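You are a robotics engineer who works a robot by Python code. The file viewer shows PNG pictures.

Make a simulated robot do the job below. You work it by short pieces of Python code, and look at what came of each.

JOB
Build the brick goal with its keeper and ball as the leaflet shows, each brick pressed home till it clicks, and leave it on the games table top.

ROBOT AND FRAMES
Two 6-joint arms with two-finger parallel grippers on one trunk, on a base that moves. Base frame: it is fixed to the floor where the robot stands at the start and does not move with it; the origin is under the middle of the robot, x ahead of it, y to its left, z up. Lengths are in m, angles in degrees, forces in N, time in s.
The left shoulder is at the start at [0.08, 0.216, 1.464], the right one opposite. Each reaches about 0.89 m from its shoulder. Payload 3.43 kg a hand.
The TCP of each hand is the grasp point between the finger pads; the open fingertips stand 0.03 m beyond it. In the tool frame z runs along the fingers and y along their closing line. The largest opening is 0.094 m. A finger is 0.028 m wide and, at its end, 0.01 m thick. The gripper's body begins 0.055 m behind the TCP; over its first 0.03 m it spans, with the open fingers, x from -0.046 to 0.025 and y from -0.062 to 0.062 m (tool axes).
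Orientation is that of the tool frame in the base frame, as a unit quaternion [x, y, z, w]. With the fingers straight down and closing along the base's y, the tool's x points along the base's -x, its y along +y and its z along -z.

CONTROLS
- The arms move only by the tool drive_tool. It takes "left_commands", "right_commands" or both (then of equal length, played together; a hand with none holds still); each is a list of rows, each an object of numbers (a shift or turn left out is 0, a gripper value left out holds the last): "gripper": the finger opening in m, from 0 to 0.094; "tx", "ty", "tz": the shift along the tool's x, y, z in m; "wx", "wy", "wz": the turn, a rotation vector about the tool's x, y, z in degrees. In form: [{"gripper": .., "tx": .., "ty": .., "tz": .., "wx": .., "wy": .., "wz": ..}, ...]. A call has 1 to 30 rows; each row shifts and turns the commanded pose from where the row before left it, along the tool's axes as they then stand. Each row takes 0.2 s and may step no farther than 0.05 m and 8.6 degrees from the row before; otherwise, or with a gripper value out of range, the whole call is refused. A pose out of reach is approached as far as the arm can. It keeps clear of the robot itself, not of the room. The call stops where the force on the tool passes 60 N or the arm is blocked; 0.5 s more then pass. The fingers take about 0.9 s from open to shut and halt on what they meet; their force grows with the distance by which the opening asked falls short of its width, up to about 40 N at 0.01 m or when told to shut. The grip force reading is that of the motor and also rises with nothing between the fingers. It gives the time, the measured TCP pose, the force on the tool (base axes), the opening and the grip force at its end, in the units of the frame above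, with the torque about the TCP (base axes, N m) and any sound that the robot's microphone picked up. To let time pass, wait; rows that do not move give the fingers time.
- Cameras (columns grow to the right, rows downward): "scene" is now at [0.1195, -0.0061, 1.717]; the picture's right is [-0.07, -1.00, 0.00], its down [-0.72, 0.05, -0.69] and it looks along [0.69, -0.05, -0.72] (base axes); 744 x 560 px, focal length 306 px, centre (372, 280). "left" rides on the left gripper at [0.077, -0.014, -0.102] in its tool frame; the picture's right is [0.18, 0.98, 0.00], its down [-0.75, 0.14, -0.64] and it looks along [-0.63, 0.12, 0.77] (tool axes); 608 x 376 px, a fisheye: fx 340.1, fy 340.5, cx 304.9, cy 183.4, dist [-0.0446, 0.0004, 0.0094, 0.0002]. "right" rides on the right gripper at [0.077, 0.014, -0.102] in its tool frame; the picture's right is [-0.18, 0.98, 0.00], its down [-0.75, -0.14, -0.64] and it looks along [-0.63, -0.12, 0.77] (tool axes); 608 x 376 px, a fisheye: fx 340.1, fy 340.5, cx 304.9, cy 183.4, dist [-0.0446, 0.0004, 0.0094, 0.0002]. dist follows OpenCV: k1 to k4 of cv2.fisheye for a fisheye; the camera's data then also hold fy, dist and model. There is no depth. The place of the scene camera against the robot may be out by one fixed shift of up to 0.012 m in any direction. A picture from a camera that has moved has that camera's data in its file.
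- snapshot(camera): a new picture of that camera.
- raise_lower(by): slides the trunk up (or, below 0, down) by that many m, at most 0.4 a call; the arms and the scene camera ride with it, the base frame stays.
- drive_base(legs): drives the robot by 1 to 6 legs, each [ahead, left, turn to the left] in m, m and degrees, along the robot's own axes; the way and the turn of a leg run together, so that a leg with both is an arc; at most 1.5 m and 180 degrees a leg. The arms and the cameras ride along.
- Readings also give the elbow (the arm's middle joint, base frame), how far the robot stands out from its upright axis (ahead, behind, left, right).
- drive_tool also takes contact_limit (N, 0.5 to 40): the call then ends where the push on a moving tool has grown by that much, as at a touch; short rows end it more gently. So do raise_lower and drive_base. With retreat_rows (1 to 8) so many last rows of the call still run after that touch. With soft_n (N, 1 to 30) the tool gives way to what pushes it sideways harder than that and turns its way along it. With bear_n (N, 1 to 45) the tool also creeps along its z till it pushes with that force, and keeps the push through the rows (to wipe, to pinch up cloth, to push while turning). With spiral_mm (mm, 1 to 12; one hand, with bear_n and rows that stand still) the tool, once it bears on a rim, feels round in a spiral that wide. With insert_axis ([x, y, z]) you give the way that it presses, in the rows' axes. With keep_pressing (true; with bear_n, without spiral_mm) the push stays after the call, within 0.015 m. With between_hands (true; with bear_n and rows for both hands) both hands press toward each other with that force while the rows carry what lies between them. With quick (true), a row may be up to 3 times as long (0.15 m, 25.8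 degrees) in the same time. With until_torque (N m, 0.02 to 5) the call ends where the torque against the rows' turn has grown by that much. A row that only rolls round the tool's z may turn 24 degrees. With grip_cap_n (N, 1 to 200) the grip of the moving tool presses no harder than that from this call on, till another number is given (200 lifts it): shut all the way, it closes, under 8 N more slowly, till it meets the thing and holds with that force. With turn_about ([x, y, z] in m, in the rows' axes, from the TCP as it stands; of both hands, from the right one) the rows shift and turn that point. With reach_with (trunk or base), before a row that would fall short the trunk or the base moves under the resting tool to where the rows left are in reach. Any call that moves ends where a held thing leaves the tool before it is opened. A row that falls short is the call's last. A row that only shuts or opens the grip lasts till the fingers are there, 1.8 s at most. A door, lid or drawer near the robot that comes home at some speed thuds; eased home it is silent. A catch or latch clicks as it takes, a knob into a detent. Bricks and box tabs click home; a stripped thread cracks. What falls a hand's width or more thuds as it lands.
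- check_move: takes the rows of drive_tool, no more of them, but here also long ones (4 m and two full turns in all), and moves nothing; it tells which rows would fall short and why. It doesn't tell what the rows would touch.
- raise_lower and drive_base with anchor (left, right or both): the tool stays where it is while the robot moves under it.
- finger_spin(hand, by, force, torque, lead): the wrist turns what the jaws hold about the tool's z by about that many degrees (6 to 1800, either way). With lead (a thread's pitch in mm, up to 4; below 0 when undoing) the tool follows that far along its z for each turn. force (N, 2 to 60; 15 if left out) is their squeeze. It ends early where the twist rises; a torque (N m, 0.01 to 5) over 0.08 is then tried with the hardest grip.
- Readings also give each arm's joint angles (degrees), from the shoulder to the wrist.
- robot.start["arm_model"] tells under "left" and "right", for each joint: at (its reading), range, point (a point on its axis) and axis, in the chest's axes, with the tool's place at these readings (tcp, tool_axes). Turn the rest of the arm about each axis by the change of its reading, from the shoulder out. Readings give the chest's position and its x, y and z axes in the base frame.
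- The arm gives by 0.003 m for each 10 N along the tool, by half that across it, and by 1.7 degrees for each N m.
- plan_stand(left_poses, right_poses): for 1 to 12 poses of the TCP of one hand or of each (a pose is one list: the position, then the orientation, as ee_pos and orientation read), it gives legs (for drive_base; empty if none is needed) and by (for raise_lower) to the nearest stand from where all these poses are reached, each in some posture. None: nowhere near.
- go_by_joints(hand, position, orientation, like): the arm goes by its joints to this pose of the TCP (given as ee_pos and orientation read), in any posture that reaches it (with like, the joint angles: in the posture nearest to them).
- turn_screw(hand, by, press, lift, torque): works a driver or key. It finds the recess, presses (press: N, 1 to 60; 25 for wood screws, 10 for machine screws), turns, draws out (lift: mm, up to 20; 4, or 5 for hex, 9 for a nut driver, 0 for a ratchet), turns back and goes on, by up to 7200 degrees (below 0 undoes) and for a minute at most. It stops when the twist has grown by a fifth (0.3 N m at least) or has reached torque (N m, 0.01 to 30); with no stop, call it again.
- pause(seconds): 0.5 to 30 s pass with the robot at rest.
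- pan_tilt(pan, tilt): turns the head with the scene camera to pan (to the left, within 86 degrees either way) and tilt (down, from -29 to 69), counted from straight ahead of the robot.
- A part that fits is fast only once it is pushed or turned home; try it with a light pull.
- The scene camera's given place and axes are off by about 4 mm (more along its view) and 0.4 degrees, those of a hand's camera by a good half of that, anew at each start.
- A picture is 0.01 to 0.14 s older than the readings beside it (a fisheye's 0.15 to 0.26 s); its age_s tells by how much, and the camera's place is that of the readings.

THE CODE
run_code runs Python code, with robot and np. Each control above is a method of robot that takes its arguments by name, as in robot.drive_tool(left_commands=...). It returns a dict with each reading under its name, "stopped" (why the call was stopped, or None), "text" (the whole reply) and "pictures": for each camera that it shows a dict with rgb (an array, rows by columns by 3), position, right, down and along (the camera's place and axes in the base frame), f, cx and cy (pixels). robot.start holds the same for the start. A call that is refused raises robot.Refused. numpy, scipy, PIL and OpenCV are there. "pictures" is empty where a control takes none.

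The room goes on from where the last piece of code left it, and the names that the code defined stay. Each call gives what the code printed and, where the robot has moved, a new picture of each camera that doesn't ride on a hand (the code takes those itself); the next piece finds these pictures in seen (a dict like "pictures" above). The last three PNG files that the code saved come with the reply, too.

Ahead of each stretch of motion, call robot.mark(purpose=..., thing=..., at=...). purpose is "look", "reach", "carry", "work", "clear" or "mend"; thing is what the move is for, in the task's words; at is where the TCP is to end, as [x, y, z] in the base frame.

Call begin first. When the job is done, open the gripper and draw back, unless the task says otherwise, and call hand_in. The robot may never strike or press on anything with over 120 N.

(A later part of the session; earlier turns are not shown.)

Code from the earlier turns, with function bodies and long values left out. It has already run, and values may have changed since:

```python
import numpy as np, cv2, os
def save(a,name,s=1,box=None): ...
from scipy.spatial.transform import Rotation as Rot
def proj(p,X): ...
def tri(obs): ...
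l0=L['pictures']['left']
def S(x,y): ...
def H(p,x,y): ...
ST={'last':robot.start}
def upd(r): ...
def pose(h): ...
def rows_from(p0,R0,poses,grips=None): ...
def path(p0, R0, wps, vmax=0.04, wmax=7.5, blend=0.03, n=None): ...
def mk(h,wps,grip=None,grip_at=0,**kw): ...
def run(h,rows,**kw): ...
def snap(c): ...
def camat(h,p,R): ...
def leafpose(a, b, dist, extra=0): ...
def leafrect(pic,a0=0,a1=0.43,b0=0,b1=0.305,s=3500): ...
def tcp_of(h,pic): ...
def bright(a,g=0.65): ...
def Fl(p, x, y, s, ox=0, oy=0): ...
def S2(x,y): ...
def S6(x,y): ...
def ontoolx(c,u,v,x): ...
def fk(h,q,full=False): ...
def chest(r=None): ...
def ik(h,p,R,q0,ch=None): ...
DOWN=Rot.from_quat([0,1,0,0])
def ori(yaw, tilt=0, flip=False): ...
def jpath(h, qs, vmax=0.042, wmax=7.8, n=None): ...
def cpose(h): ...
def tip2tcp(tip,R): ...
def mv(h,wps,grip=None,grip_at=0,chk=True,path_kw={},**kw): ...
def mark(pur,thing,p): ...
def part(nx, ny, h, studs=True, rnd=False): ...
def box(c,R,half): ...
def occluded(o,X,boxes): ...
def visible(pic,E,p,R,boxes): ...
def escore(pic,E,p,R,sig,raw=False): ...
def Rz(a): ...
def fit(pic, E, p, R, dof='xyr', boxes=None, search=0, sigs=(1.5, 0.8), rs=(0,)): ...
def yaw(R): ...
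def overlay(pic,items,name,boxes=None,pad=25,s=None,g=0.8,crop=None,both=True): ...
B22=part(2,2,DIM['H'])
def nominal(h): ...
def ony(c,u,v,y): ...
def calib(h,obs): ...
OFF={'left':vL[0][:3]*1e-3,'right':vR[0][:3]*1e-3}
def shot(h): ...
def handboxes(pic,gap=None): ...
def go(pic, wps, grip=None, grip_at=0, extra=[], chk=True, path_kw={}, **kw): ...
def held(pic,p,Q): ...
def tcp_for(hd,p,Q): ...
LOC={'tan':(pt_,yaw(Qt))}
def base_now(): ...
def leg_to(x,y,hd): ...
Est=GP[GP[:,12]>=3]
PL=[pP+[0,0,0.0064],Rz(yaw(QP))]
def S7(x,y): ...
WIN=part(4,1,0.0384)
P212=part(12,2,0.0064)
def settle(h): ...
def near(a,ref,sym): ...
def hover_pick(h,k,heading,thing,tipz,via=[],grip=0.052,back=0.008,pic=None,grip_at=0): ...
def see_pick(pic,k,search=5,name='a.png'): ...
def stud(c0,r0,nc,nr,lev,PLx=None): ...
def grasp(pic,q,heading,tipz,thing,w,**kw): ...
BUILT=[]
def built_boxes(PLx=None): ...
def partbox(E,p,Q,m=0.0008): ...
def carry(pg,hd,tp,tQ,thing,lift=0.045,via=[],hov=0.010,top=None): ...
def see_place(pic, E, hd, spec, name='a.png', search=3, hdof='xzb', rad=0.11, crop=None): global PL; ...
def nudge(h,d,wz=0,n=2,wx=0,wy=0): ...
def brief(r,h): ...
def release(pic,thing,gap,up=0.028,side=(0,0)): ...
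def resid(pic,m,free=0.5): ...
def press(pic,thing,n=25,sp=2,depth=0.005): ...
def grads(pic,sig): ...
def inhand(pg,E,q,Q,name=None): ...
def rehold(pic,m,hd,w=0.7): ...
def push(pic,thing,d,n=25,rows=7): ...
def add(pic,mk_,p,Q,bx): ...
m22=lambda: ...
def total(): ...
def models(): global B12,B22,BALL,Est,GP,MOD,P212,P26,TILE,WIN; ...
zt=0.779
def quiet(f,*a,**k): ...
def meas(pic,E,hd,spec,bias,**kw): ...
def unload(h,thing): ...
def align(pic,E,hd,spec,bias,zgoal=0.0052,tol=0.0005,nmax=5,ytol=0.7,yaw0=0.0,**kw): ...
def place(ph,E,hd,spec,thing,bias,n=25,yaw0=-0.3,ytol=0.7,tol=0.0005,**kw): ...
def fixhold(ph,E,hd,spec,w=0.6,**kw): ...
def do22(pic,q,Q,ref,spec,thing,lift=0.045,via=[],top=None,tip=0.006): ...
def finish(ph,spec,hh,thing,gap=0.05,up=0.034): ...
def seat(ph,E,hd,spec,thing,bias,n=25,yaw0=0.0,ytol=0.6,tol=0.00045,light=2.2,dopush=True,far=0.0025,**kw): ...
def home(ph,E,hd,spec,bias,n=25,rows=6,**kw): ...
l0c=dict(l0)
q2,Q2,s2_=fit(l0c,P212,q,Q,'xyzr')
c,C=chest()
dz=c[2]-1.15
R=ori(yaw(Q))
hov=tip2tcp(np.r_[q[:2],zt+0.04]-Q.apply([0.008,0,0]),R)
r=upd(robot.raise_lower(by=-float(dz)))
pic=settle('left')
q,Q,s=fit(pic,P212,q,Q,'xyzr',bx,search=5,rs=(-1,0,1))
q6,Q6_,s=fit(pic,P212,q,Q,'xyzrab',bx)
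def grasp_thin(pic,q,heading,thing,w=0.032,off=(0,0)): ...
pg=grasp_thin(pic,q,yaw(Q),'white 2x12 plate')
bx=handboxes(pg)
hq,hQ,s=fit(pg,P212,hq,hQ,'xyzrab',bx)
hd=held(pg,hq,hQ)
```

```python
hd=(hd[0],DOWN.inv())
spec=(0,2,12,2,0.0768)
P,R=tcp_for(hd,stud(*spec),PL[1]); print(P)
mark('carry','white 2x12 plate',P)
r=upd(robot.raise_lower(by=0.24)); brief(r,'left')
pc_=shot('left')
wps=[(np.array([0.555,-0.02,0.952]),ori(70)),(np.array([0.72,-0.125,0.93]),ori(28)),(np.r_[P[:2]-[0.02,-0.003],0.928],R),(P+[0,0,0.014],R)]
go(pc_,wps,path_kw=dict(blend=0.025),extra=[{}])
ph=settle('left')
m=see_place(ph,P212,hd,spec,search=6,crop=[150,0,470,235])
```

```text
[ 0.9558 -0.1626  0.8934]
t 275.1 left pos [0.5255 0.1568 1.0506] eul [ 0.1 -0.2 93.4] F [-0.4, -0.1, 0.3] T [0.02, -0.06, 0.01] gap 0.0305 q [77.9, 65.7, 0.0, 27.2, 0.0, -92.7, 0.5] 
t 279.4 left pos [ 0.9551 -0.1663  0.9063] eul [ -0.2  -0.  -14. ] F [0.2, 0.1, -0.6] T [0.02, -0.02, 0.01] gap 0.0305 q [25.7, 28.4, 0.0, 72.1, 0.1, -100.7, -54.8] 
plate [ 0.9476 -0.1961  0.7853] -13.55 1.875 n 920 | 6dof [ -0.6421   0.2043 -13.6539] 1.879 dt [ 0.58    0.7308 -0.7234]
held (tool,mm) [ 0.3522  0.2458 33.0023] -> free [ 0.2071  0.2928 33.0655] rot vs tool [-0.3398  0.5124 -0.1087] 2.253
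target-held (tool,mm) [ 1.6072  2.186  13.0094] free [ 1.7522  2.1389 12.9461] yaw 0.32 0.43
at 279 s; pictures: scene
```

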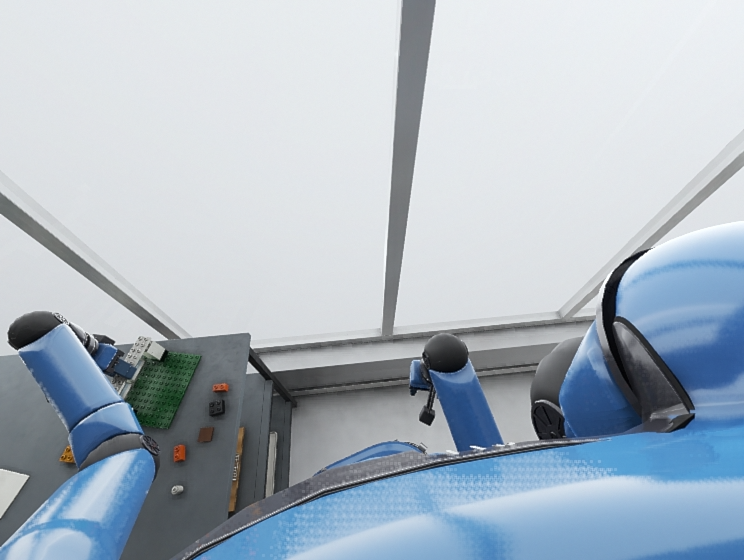

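```python
print(os.path.getmtime('a.png'))
bx=handboxes(ph)+[partbox(P212,m['hp'],m['hQ'])]
its=[(Est,m['P'],m['Q'],bx+built_boxes((m['P'],m['Q']))),(P212,m['hp'],m['hQ'],handboxes(ph))]
for sp_ in BUILT:
    E=WIN if sp_[2]==4 else B22; its.append((E[E[:,12]<3],stud(*sp_[:5],(m['P'],m['Q'])),m['Q'],bx))
overlay(ph,its,'c.png',crop=[0,0,608,260],s=3,both=False)
save(bright(ph['rgb'][::-1,::-1].copy(),0.85),'d.png',3,(0,116,608,376))
```

```text
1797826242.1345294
at 279 s; pictures: c.png, d.png
```

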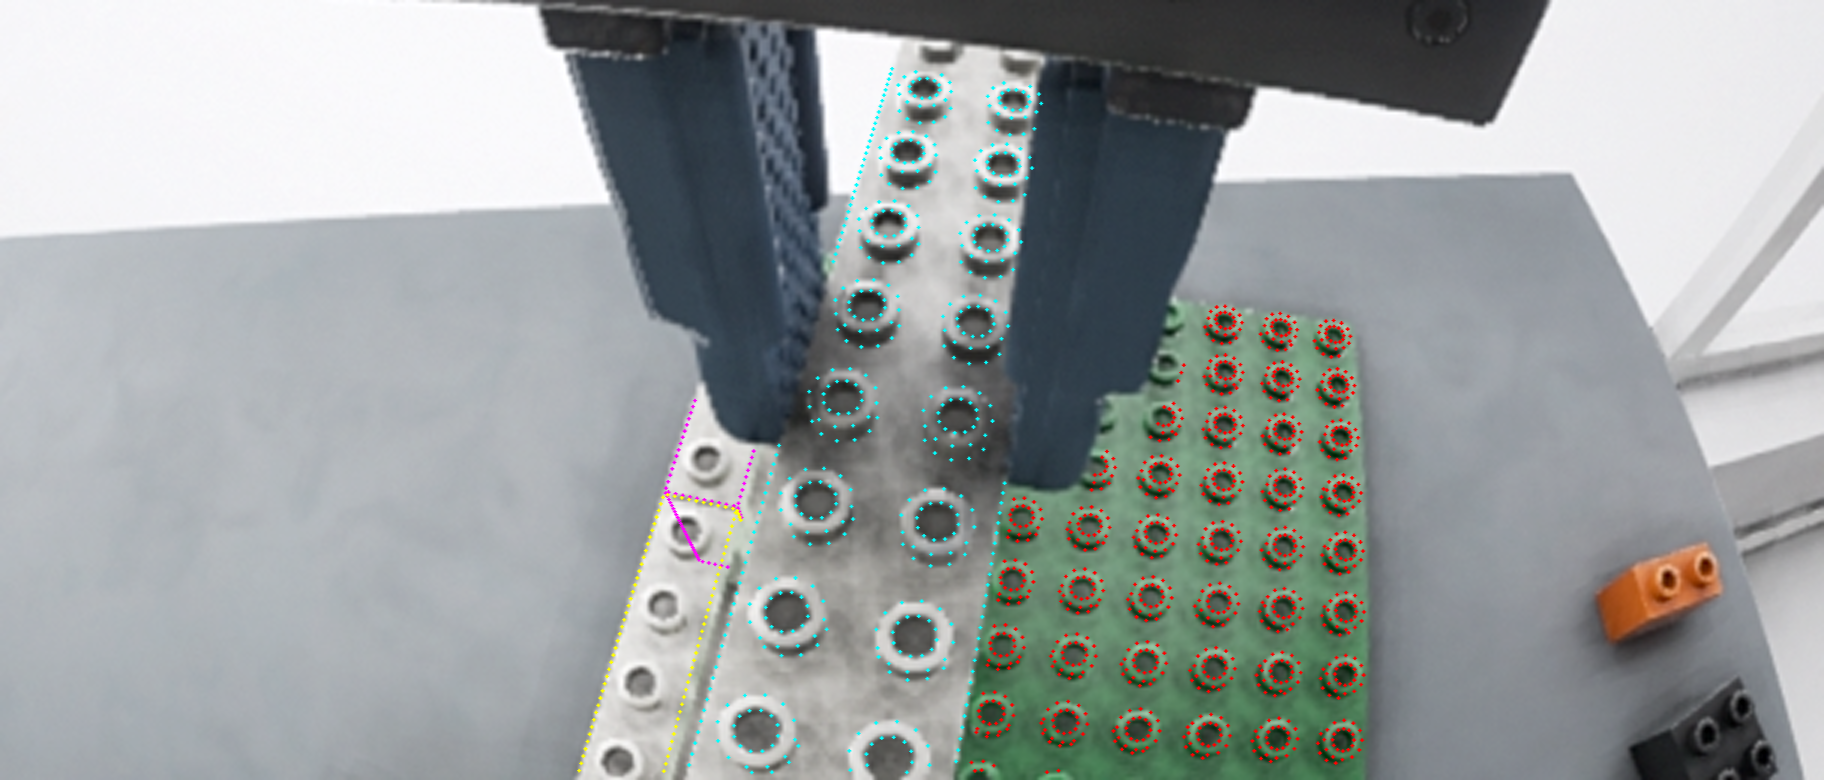

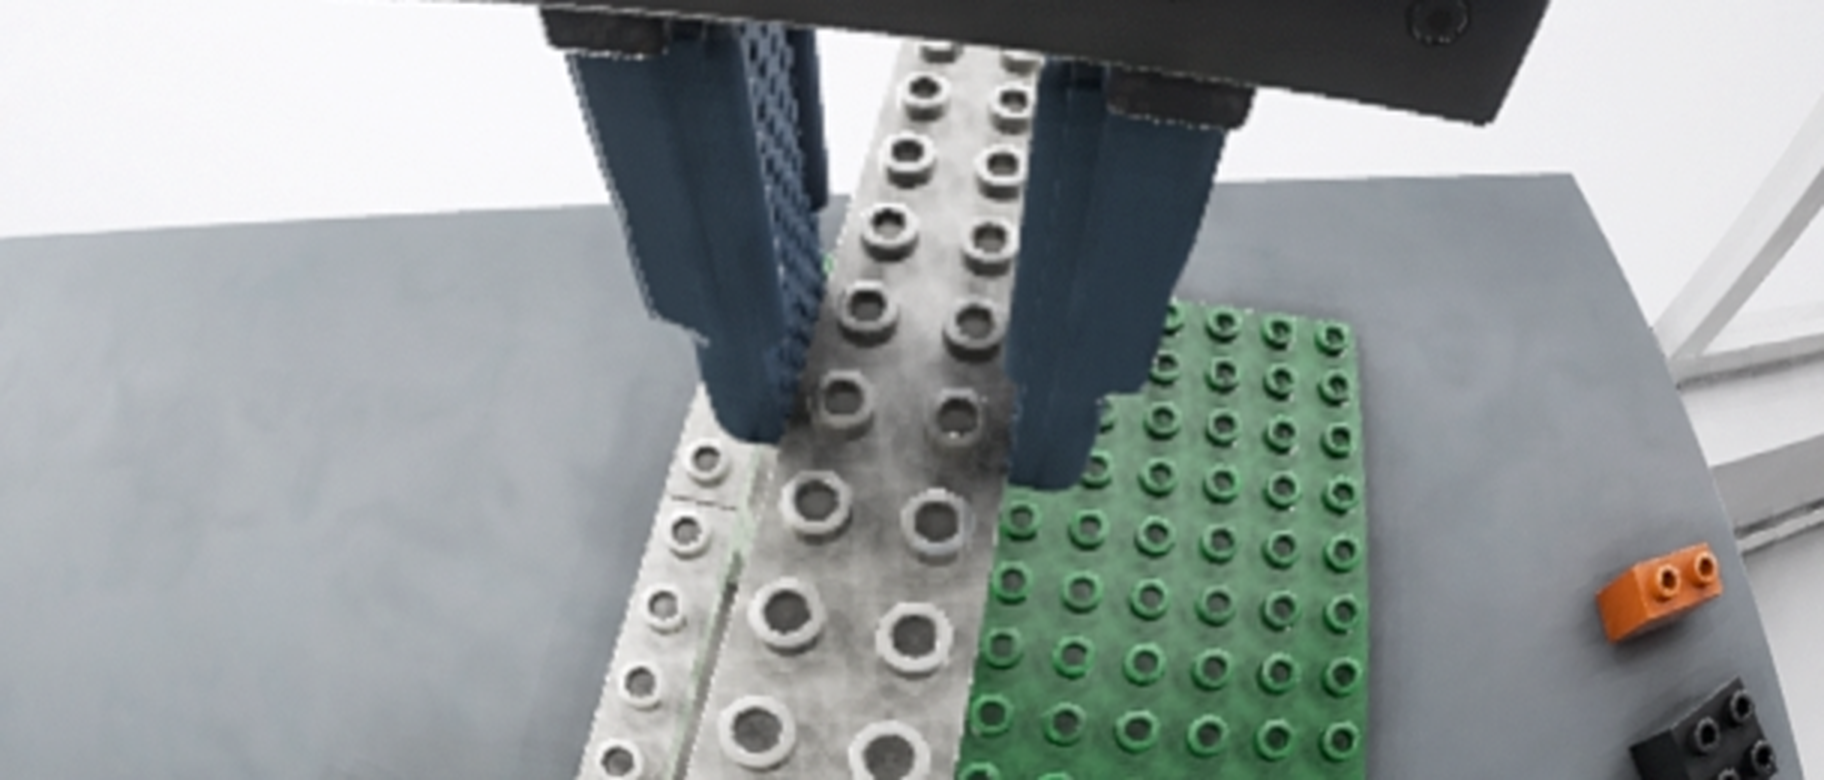

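```python
def bmodel(sp_):
    c0,r0,nc,nr,lev,hh=sp_[:6]; key=(nc,nr,hh)
    if key not in BM: BM[key]=part(nc,nr,hh-0.0002 if hh>0.01 else hh-0.0001)
    E=BM[key].copy(); E[:,:3]+=[(c0+nc/2-6)*0.016,(5-r0-nr/2)*0.016,lev+(0.0002 if hh>0.01 else 0.0001)]; return E
BM={}
def scene_model(pic,P,Q,bx):
    bb=built_boxes((P,Q)); Es=[visible(pic,Est,P,Q,bx+bb)]
    for i,sp_ in enumerate(BUILT):
        E=bmodel(sp_); E=E[(E[:,12]!=1)]
        if sp_[:6] in NOSTUD: E=E[E[:,12]<3]
        v=visible(pic,E,P,Q,bx+[b_ for j,b_ in enumerate(bb) if j!=i]); Es+= [v,v]
    return np.concatenate(Es)
NOSTUD=[]
def see_place(pic,E,hd,spec,name='a.png',search=3,crop=None,hdof='xyzrab',s=None):
    global PL
    hp=pic['tcp']+pic['R'].apply(hd[0]); hQ=pic['R']*hd[1]; hb=handboxes(pic)
    bx=hb+[partbox(E,hp,hQ)]
    P,Q,s_=fit(pic,Est,PL[0],PL[1],'xyzr',bx+built_boxes(),search=search,sigs=(1.2,))
    Es=scene_model(pic,P,Q,bx)
    P,Q,s_=fit(pic,Es,P,Q,'xyzr',None,sigs=(0.8,))
    P6,Q6_,s6=fit(pic,Es,P,Q,'xyzrab',None,sigs=(1.0,0.7))
    t4=stud(*spec,(P,Q)); t6=stud(*spec,(P6,Q6_))
    h2,hQ2,sh=fit(pic,E,hp,hQ,hdof,hb+built_boxes((P6,Q6_))[:0],sigs=(1.0,0.7))
    Rt=pic['R'].inv()
    print('plate',P,round(yaw(Q),2),round(s_,3),'n',len(Es),'| 6dof',Q6_.as_euler('xyz',degrees=True),round(s6,3),'dt',(t6-t4)*1e3)
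    print('held (tool,mm)',hd[0]*1e3,'-> free',Rt.apply(h2-pic['tcp'])*1e3,'rot vs tool',(hQ.inv()*hQ2).as_euler('xyz',degrees=True),round(sh,3))
    print('target-held (tool,mm)',Rt.apply(t6-hp)*1e3,'free',Rt.apply(t6-h2)*1e3,'rel rot',(hQ2.inv()*Q6_).as_euler('xyz',degrees=True))
    PL=[P,Q]
    cuv=proj(pic,hp)[0]; cr=crop or [int(max(0,cuv[0]-105)),0,int(min(608,cuv[0]+105)),int(min(376,cuv[1]+110))]
    overlay(pic,[(Es,P6,Q6_,None),(E,h2,hQ2,hb)],name,crop=cr,s=s or 4)
    return dict(t=t6,Q=Q6_,P=P6,hp=h2,hQ=hQ2,hp0=hp,hQ0=hQ)
def meas(pic,E,hd,spec,bias,w6=0.75,**kw):
    m=quiet(see_place,pic,E,hd,spec,**kw); Rt=pic['R'].inv()
    t=m['t']*w6+stud(*spec)*(1-w6)
    d=Rt.apply(t-m['hp0'])-bias; dy=near(yaw(m['Q'])-yaw(m['hQ0']),0,90)
    print('  resid mm',np.round(d*1e3,2),'yaw',round(dy,2),'| free-held',np.round(Rt.apply(m['hp']-m['hp0'])*1e3,2),np.round((m['hQ0'].inv()*m['hQ']).as_euler('xyz',degrees=True),2),'plate',np.round(m['P'],4),np.round(m['Q'].as_euler('xyz',degrees=True),2))
    return m,d,dy
for i in range(2):
    ph=shot('left'); m=see_place(ph,P212,hd,spec,crop=[150,0,420,235],name='c.png',s=3)
```

```text
plate [ 0.9474 -0.196   0.7854] -13.38 2.026 n 1578 | 6dof [ -0.3949  -0.1348 -13.5282] 1.994 dt [ 0.1785  0.4594 -0.7107]
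held (tool,mm) [ 0.3522  0.2458 33.0023] -> free [ 0.1951  0.2874 33.0898] rot vs tool [-0.3716  0.4983 -0.114 ] 2.289
target-held (tool,mm) [ 2.2149  1.8329 12.8472] free [ 2.3721  1.7913 12.7597] rel rot [ 0.2758 -0.6162  0.5577]
plate [ 0.9474 -0.196   0.7854] -13.38 2.072 n 1578 | 6dof [ -0.4271  -0.1055 -13.5303] 2.039 dt [ 0.2262  0.4981 -0.7593]
held (tool,mm) [ 0.3522  0.2458 33.0023] -> free [ 0.2178  0.2425 33.0382] rot vs tool [-0.5965  0.5325 -0.137 ] 2.316
target-held (tool,mm) [ 2.1817  1.8731 12.855 ] free [ 2.3161  1.8764 12.8191] rel rot [ 0.4679 -0.6234  0.5762]
at 279 s; pictures: c.png
```

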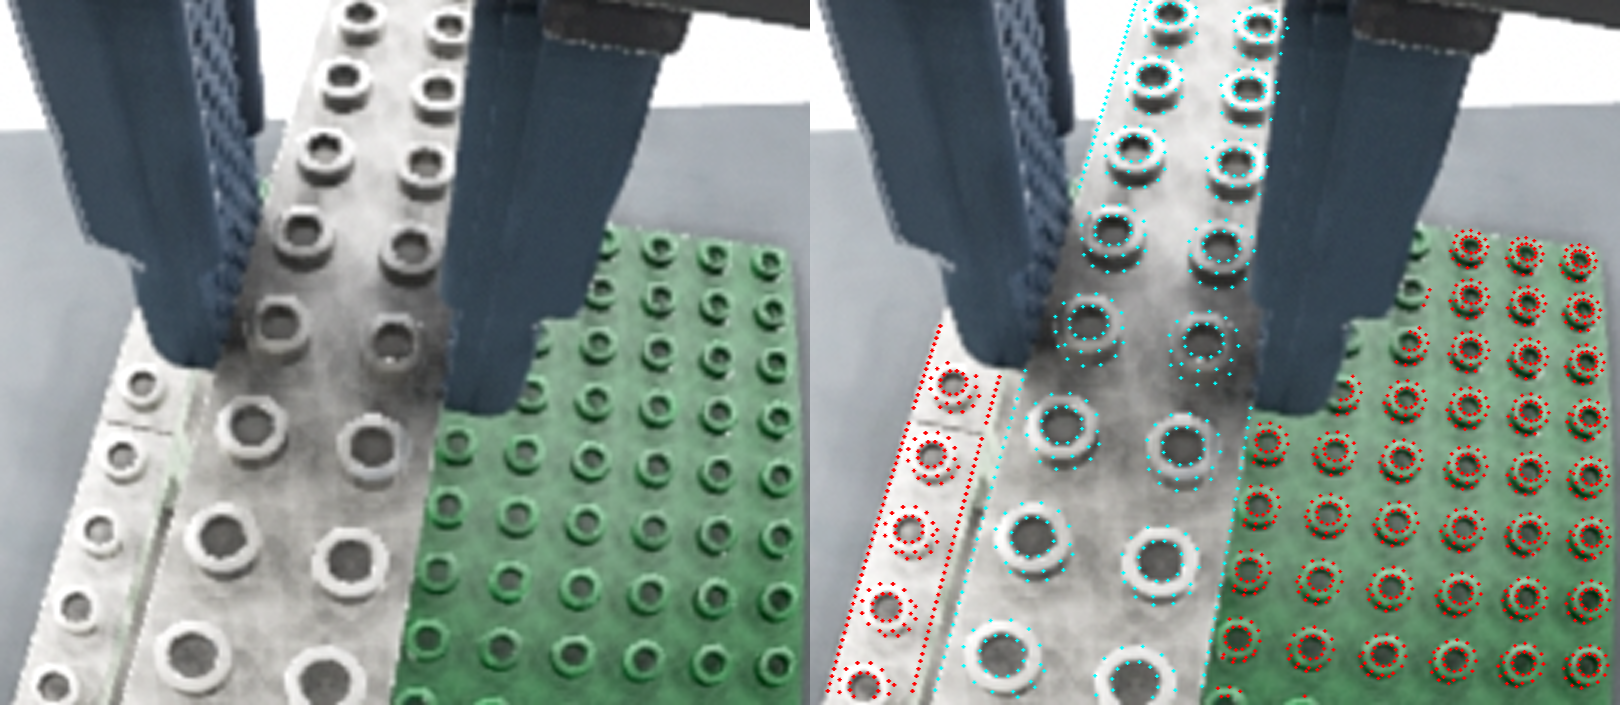

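```python
hd=(np.array([0.00022,0.00027,0.03305]),DOWN.inv()*Rot.from_euler('xyz',[0,0.4,-0.12],degrees=True))
KW=dict(crop=[150,0,420,235],name='c.png',s=3)
BL=np.array([-0.0001,0,0.0002])
mark('carry','white 2x12 plate',ph['tcp']+ph['R'].apply([0.0025,0.0018,0.006]))
ph=nudge('left',[0.0025,0.0018,0.006],wz=-0.55,wy=-0.45,n=3)
m,d,dy=meas(ph,P212,hd,spec,BL,**KW); print((m['hQ'].inv()*m['Q']).as_euler('xyz',degrees=True))
```

```text
t 280.6 left pos [ 0.9539 -0.1635  0.9031] eul [ -0.2  -0.4 -13.4] F [0.6, -0.1, -0.5] T [0.02, -0.01, 0.0] gap 0.0305 q [26.2, 28.2, 0.0, 71.5, 0.4, -99.6, -54.7] 
  resid mm [-0.06  0.35  8.27] yaw -0.02 | free-held [ 0.03  0.04 -0.03] [-0.28  0.19  0.02] plate [ 0.9467 -0.1939  0.7845] [ -0.56   0.03 -13.6 ]
[-0.1701 -0.1297 -0.0446]
at 281 s; pictures: scene, c.png
```

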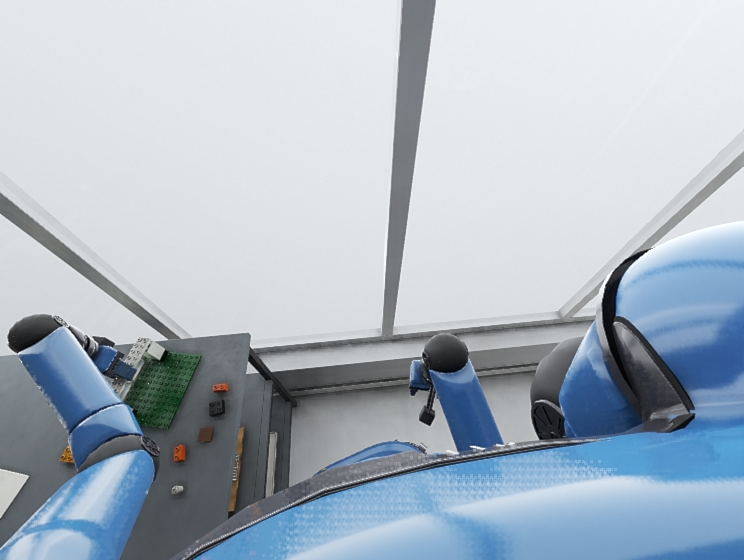

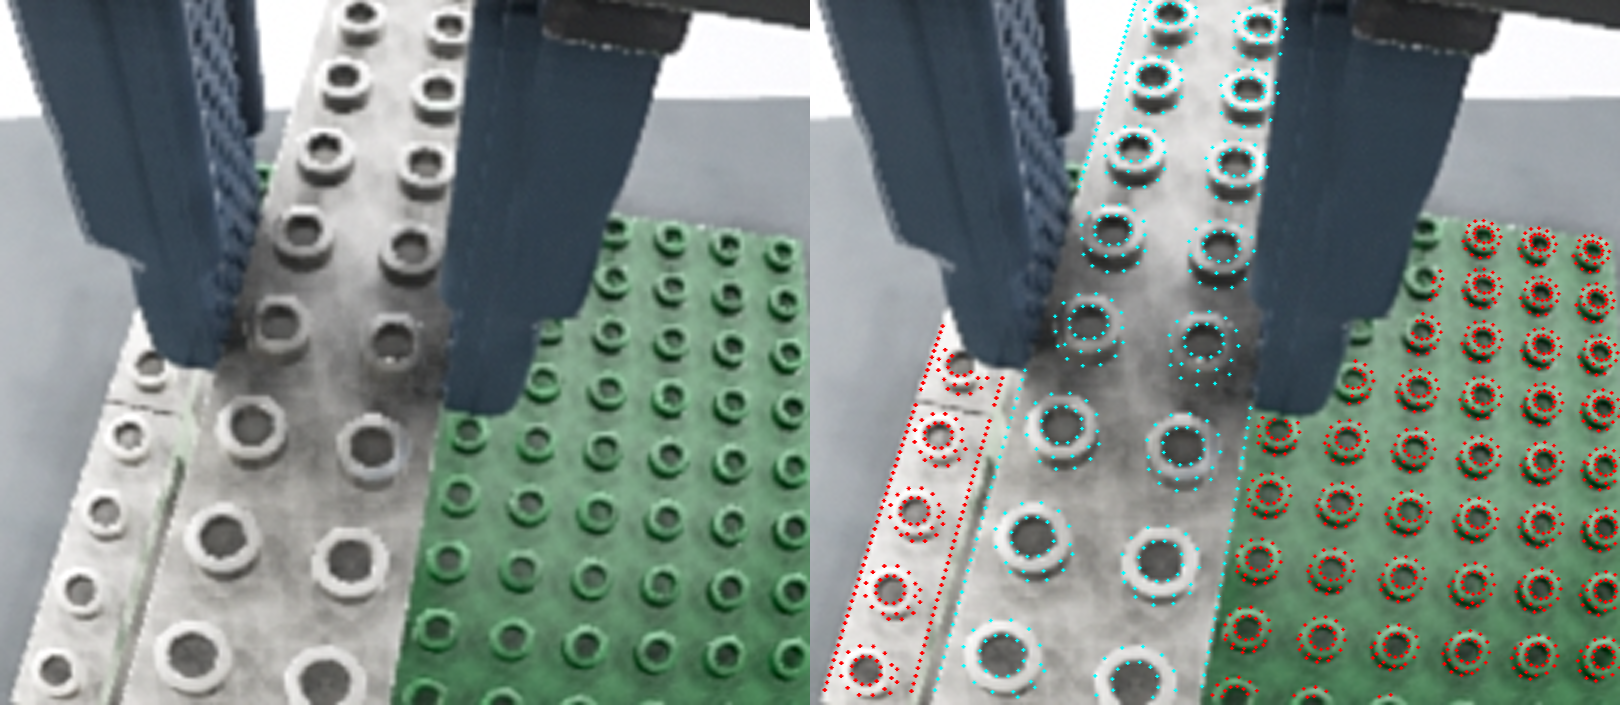

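```python
ph,ok=seat(ph,P212,hd,spec,'white 2x12 plate',BL,ytol=0.25,light=2.5,dopush=False,**KW)
r=ST['last']; print(r['left_contact_force'],r['left_torque'])
m,d,dy=meas(ph,P212,hd,spec,BL,**KW); print((m['hQ'].inv()*m['Q']).as_euler('xyz',degrees=True))
```

```text
resid mm [-0.06  0.35  8.28] yaw -0.02 | free-held [ 0.03  0.04 -0.03] [-0.28  0.19  0.02] plate [ 0.9467 -0.1939  0.7845] [ -0.57   0.03 -13.6 ]
  resid mm [-0.08  0.19  4.55] yaw 0.03 | free-held [ 0.03  0.03 -0.07] [-0.27  0.21  0.04] plate [ 0.9469 -0.1937  0.7833] [ -0.26   0.27 -13.67]
not pushed; seated: True
[-0.4, -0.1, 2.6] [0.03, 0.09, -0.05]
  resid mm [-0.08  0.19  4.56] yaw 0.03 | free-held [ 0.03  0.03 -0.07] [-0.27  0.21  0.04] plate [ 0.9469 -0.1937  0.7833] [ -0.26   0.27 -13.67]
[-0.036  -0.0821 -0.0116]
at 281 s; pictures: scene, c.png
```

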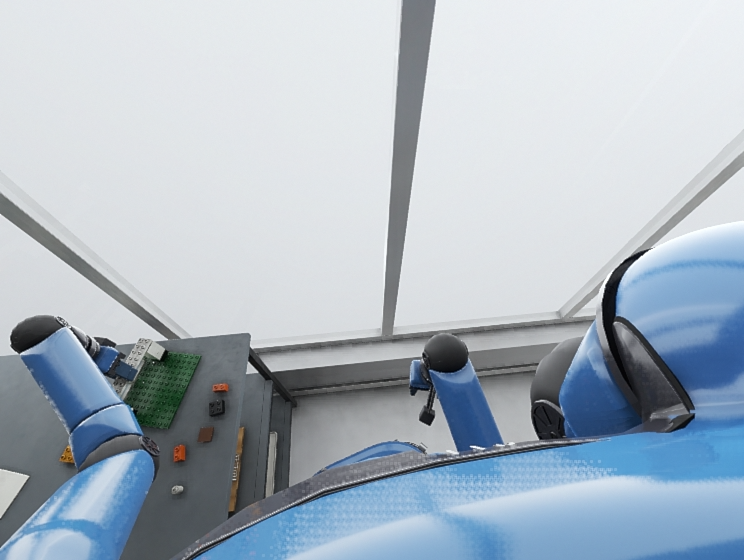

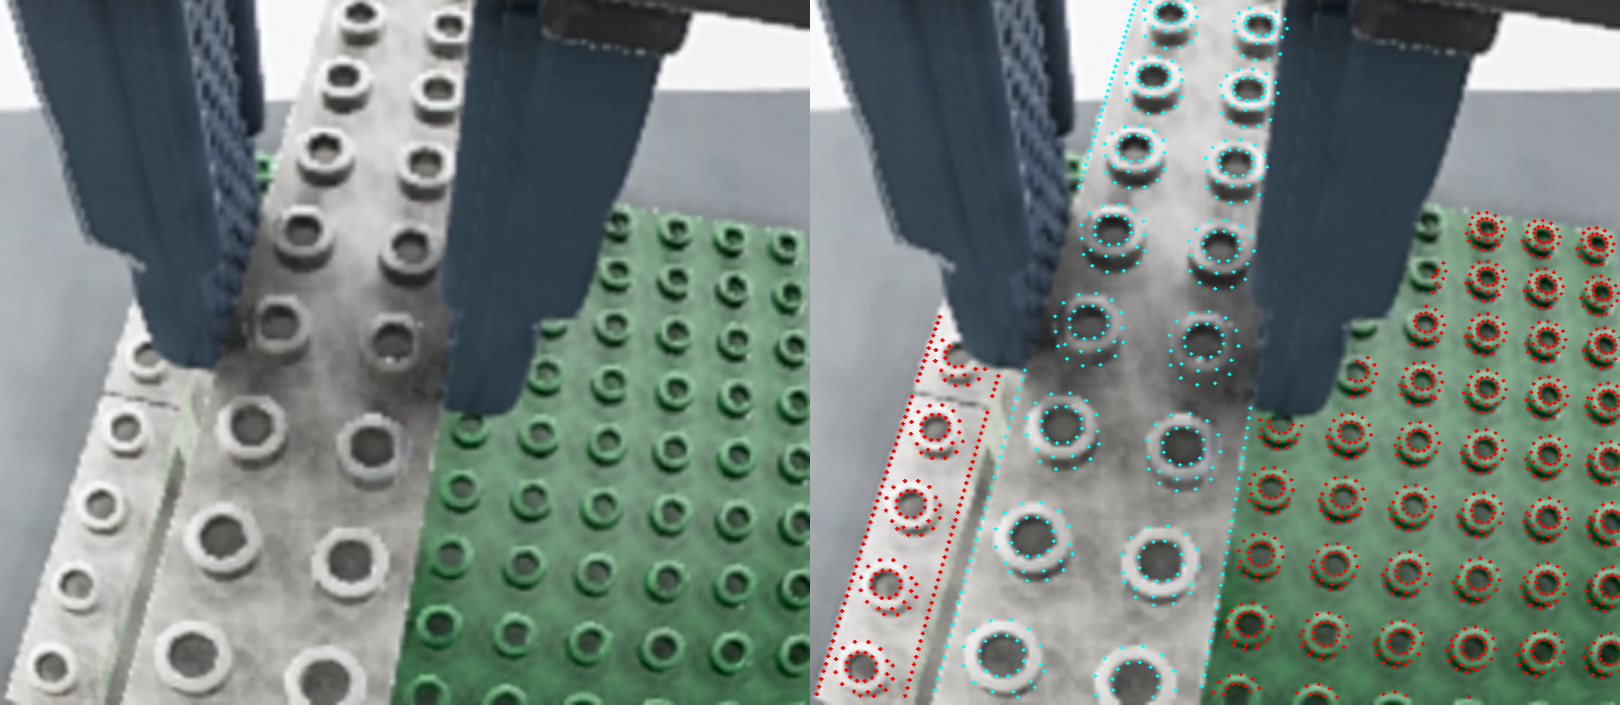

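```python
run('left',[{}]*2,bear_n=7); ph=settle('left'); m,d,dy=meas(ph,P212,hd,spec,BL,**KW)
ph,ok=home(ph,P212,hd,spec,BL,n=32,**KW)
```

```text
t 281.9 left pos [ 0.9532 -0.1628  0.899 ] eul [  0.   -0.2 -13.4] F [-1.0, -1.7, 6.2] T [0.0, 0.13, -0.01] gap 0.0305 q [26.1, 28.4, 0.0, 70.2, 0.2, -98.6, -54.7] 
  mean F [-0.65, -0.11, 4.78]
  resid mm [-0.12 -0.01  3.17] yaw 0.06 | free-held [ 0.06  0.01 -0.1 ] [-0.4   0.25  0.03] plate [ 0.9473 -0.1937  0.7844] [ -0.08   0.02 -13.64]
t 283.3 left pos [ 0.954  -0.1609  0.8935] eul [  0.2  -0.3 -13.4] F [-5.2, -2.6, 31.8] T [-0.15, 0.32, -0.04] gap 0.0305 q [26.2, 28.9, 0.0, 68.4, 0.3, -97.1, -54.7] 
  + heard click
  mean F [-2.96, -1.86, 22.77]
  resid mm [-0.02 -0.07 -0.39] yaw 0.06 | free-held [ 0.18 -0.07 -0.35] [-0.72  0.63  0.09] plate [ 0.9479 -0.1946  0.785 ] [ -0.36   0.04 -13.58]
CLICK
at 283 s; pictures: scene, c.png
```

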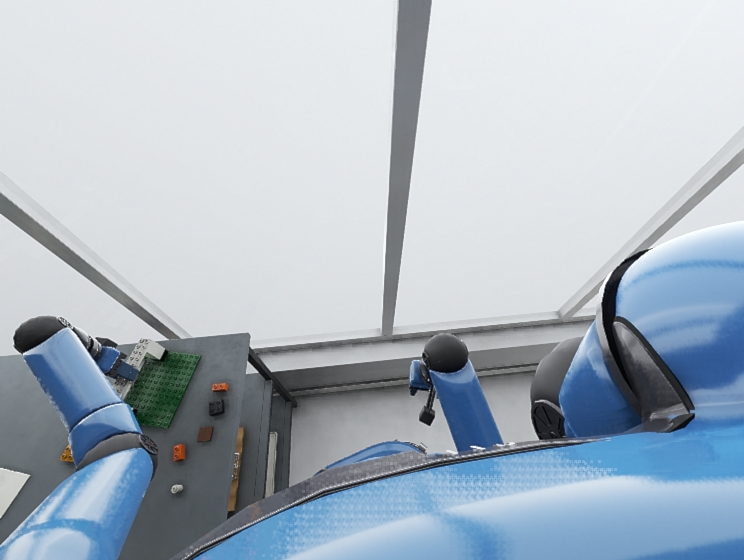

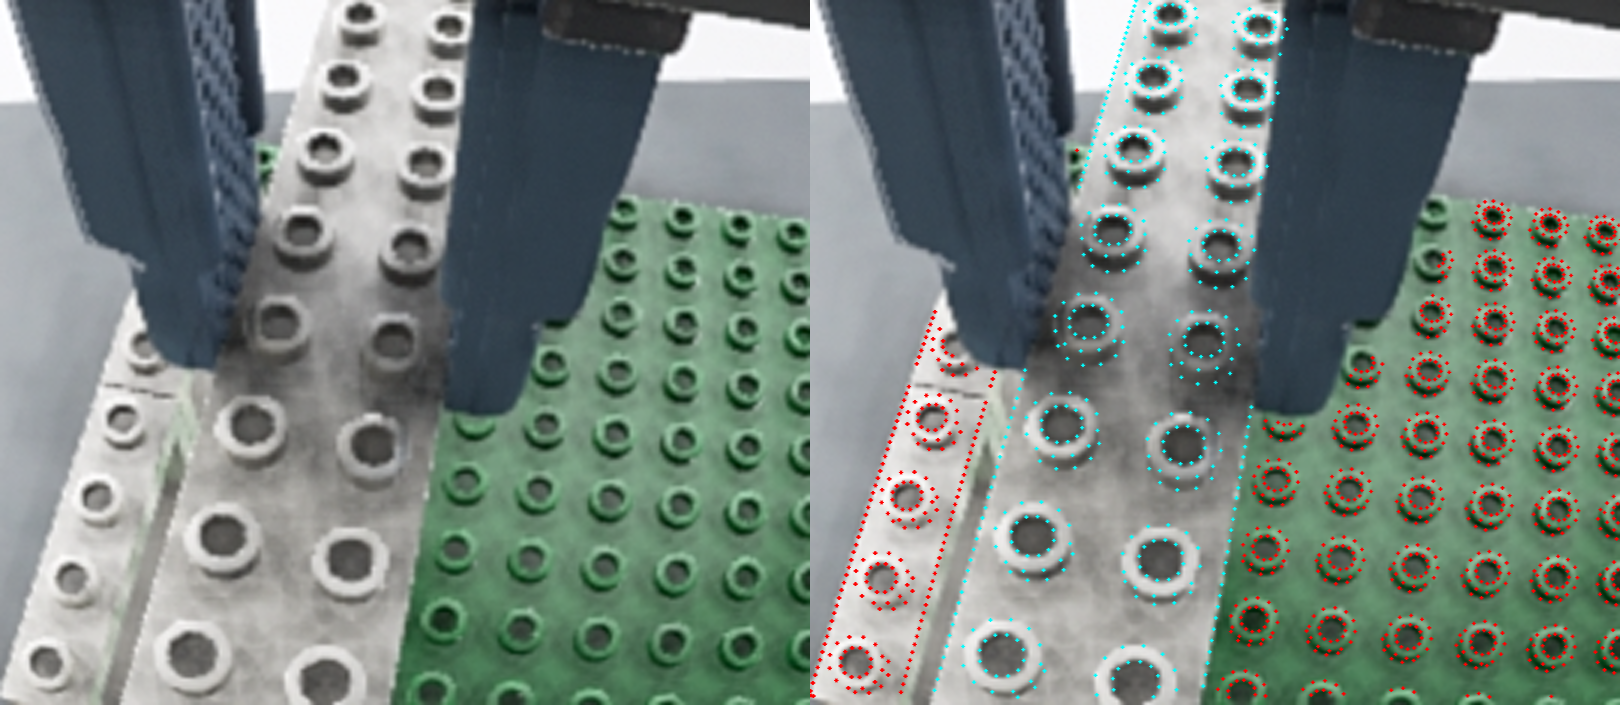

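```python
print(spec if 'spec' in globals() else None, BUILT, NOSTUD)
pl=shot('left')
save(bright(pl['rgb'],0.8)[::-1,::-1].copy(),'a.png',2)
ps=snap('scene'); save(ps['rgb'],'b.png',2)
pr=shot('right'); save(pr['rgb'][::-1,::-1].copy(),'c.png',1.5)
```

```text
(0, 2, 12, 2, 0.0768) [(6, 0, 4, 1, 0.0, 0.0384), (2, 0, 4, 1, 0.0, 0.0384), (10, 2, 2, 2, 0.0, 0.0192), (0, 2, 2, 2, 0.0, 0.0192), (10, 2, 2, 2, 0.0192, 0.0192), (0, 2, 2, 2, 0.0192, 0.0192), (10, 2, 2, 2, 0.0384, 0.0192), (0, 2, 2, 2, 0.0384, 0.0192), (10, 2, 2, 2, 0.0576, 0.0192), (0, 2, 2, 2, 0.0576, 0.0192)] []
at 283 s; pictures: a.png, b.png, c.png
```

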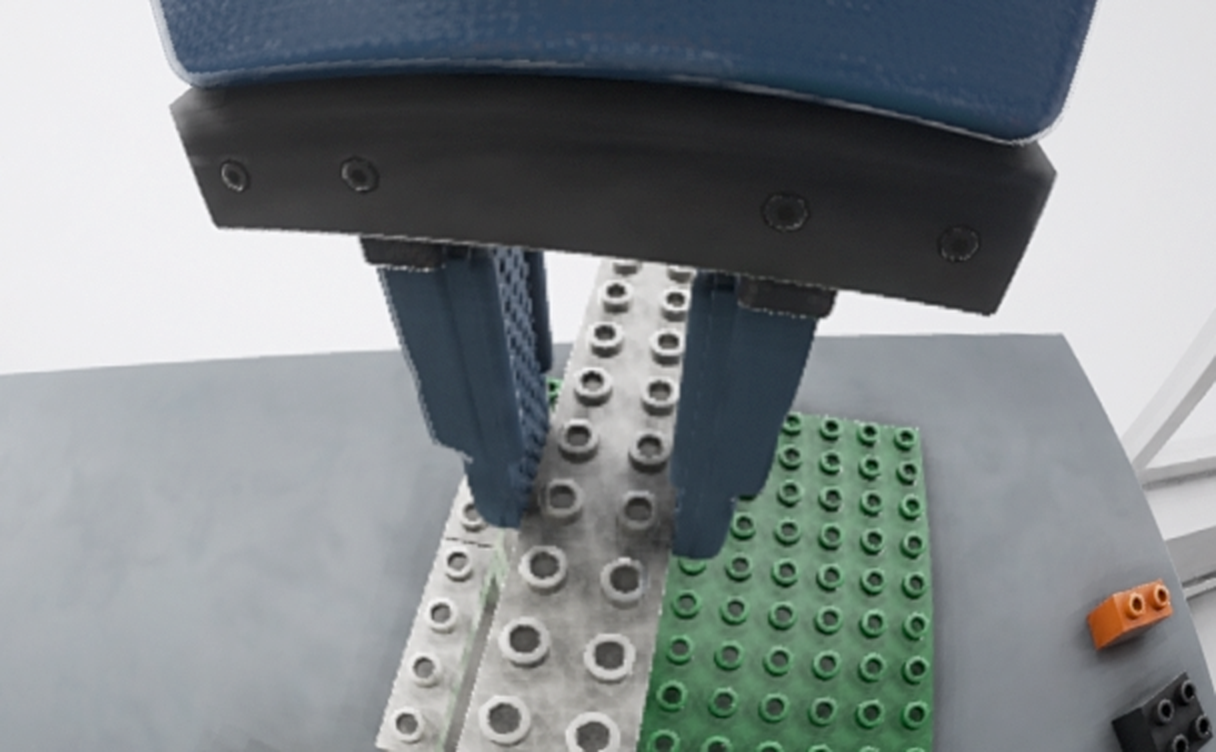

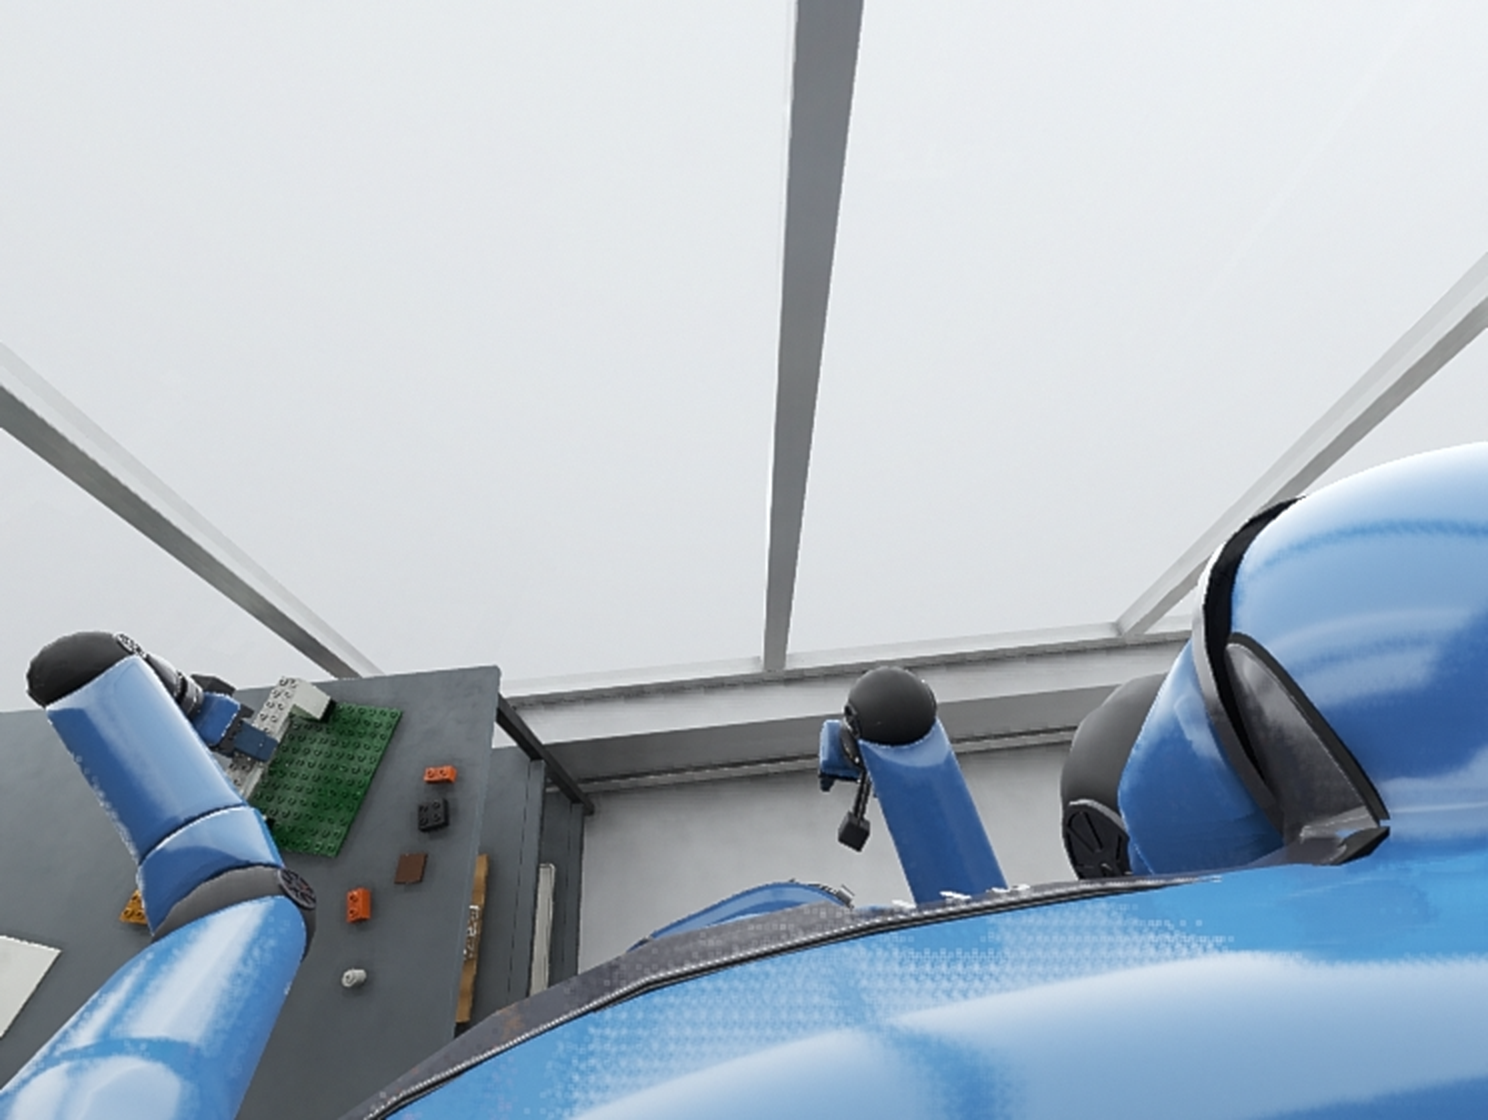

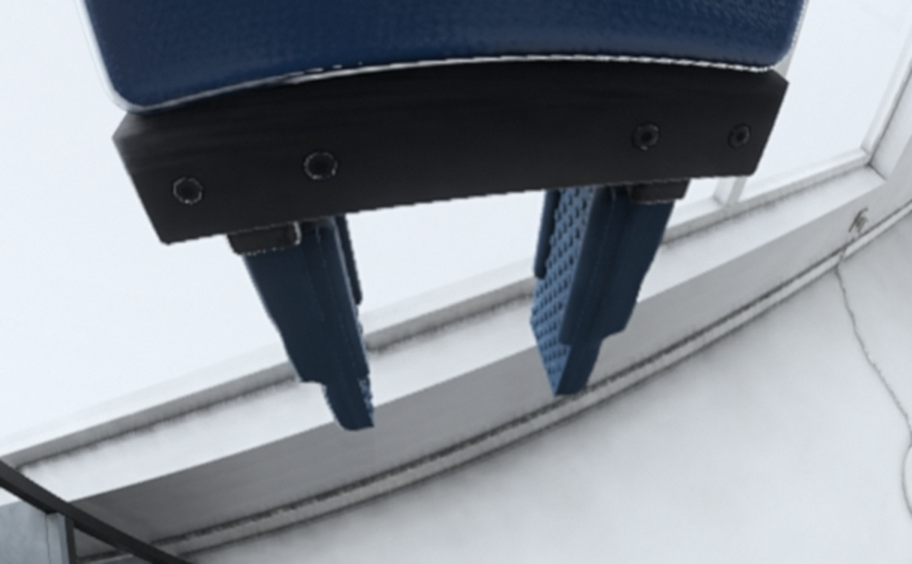

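```python
finish(ph,spec,0.0064,'white 2x12 plate',gap=0.05,up=0.028)
BIAS=BL.copy()
p,R=pose('left'); print(p, LOC['bk1'])
pic=hover_pick('left','bk1',11.6,'black 2x2 brick',zt+0.034,via=[(np.r_[0.93,-0.235,0.915],ori(-3))],grip=0.05)
q,Q=see_pick(pic,'bk1',search=8)
save(bright(pic['rgb'],0.8)[::-1,::-1].copy(),'b.png',2)
```

```text
t 285.6 left pos [ 0.9533 -0.1643  0.9192] eul [ -0.1  -0.5 -13.4] F [0.7, -0.7, -0.5] T [-0.01, -0.03, 0.0] gap 0.0494 q [26.1, 28.2, 0.0, 74.7, 0.3, -102.6, -54.6] 
[ 0.9533 -0.1643  0.9192] (array([ 0.87 , -0.364,  0.778]), 11.6)
t 287.5 left pos [ 0.8646 -0.3647  0.8434] eul [ 0.1 -0.1 11.8] F [-0.6, 0.8, 0.1] T [-0.01, 0.02, 0.02] gap 0.0494 q [9.9, -3.1, 0.0, 103.4, -0.1, -100.2, -13.2] 
bk1 at [ 0.8696 -0.3664  0.779 ] 11.23 1.48 | free z [ 0.8692 -0.3666  0.7798] 1.49
at 288 s; pictures: scene, a.png, b.png
```

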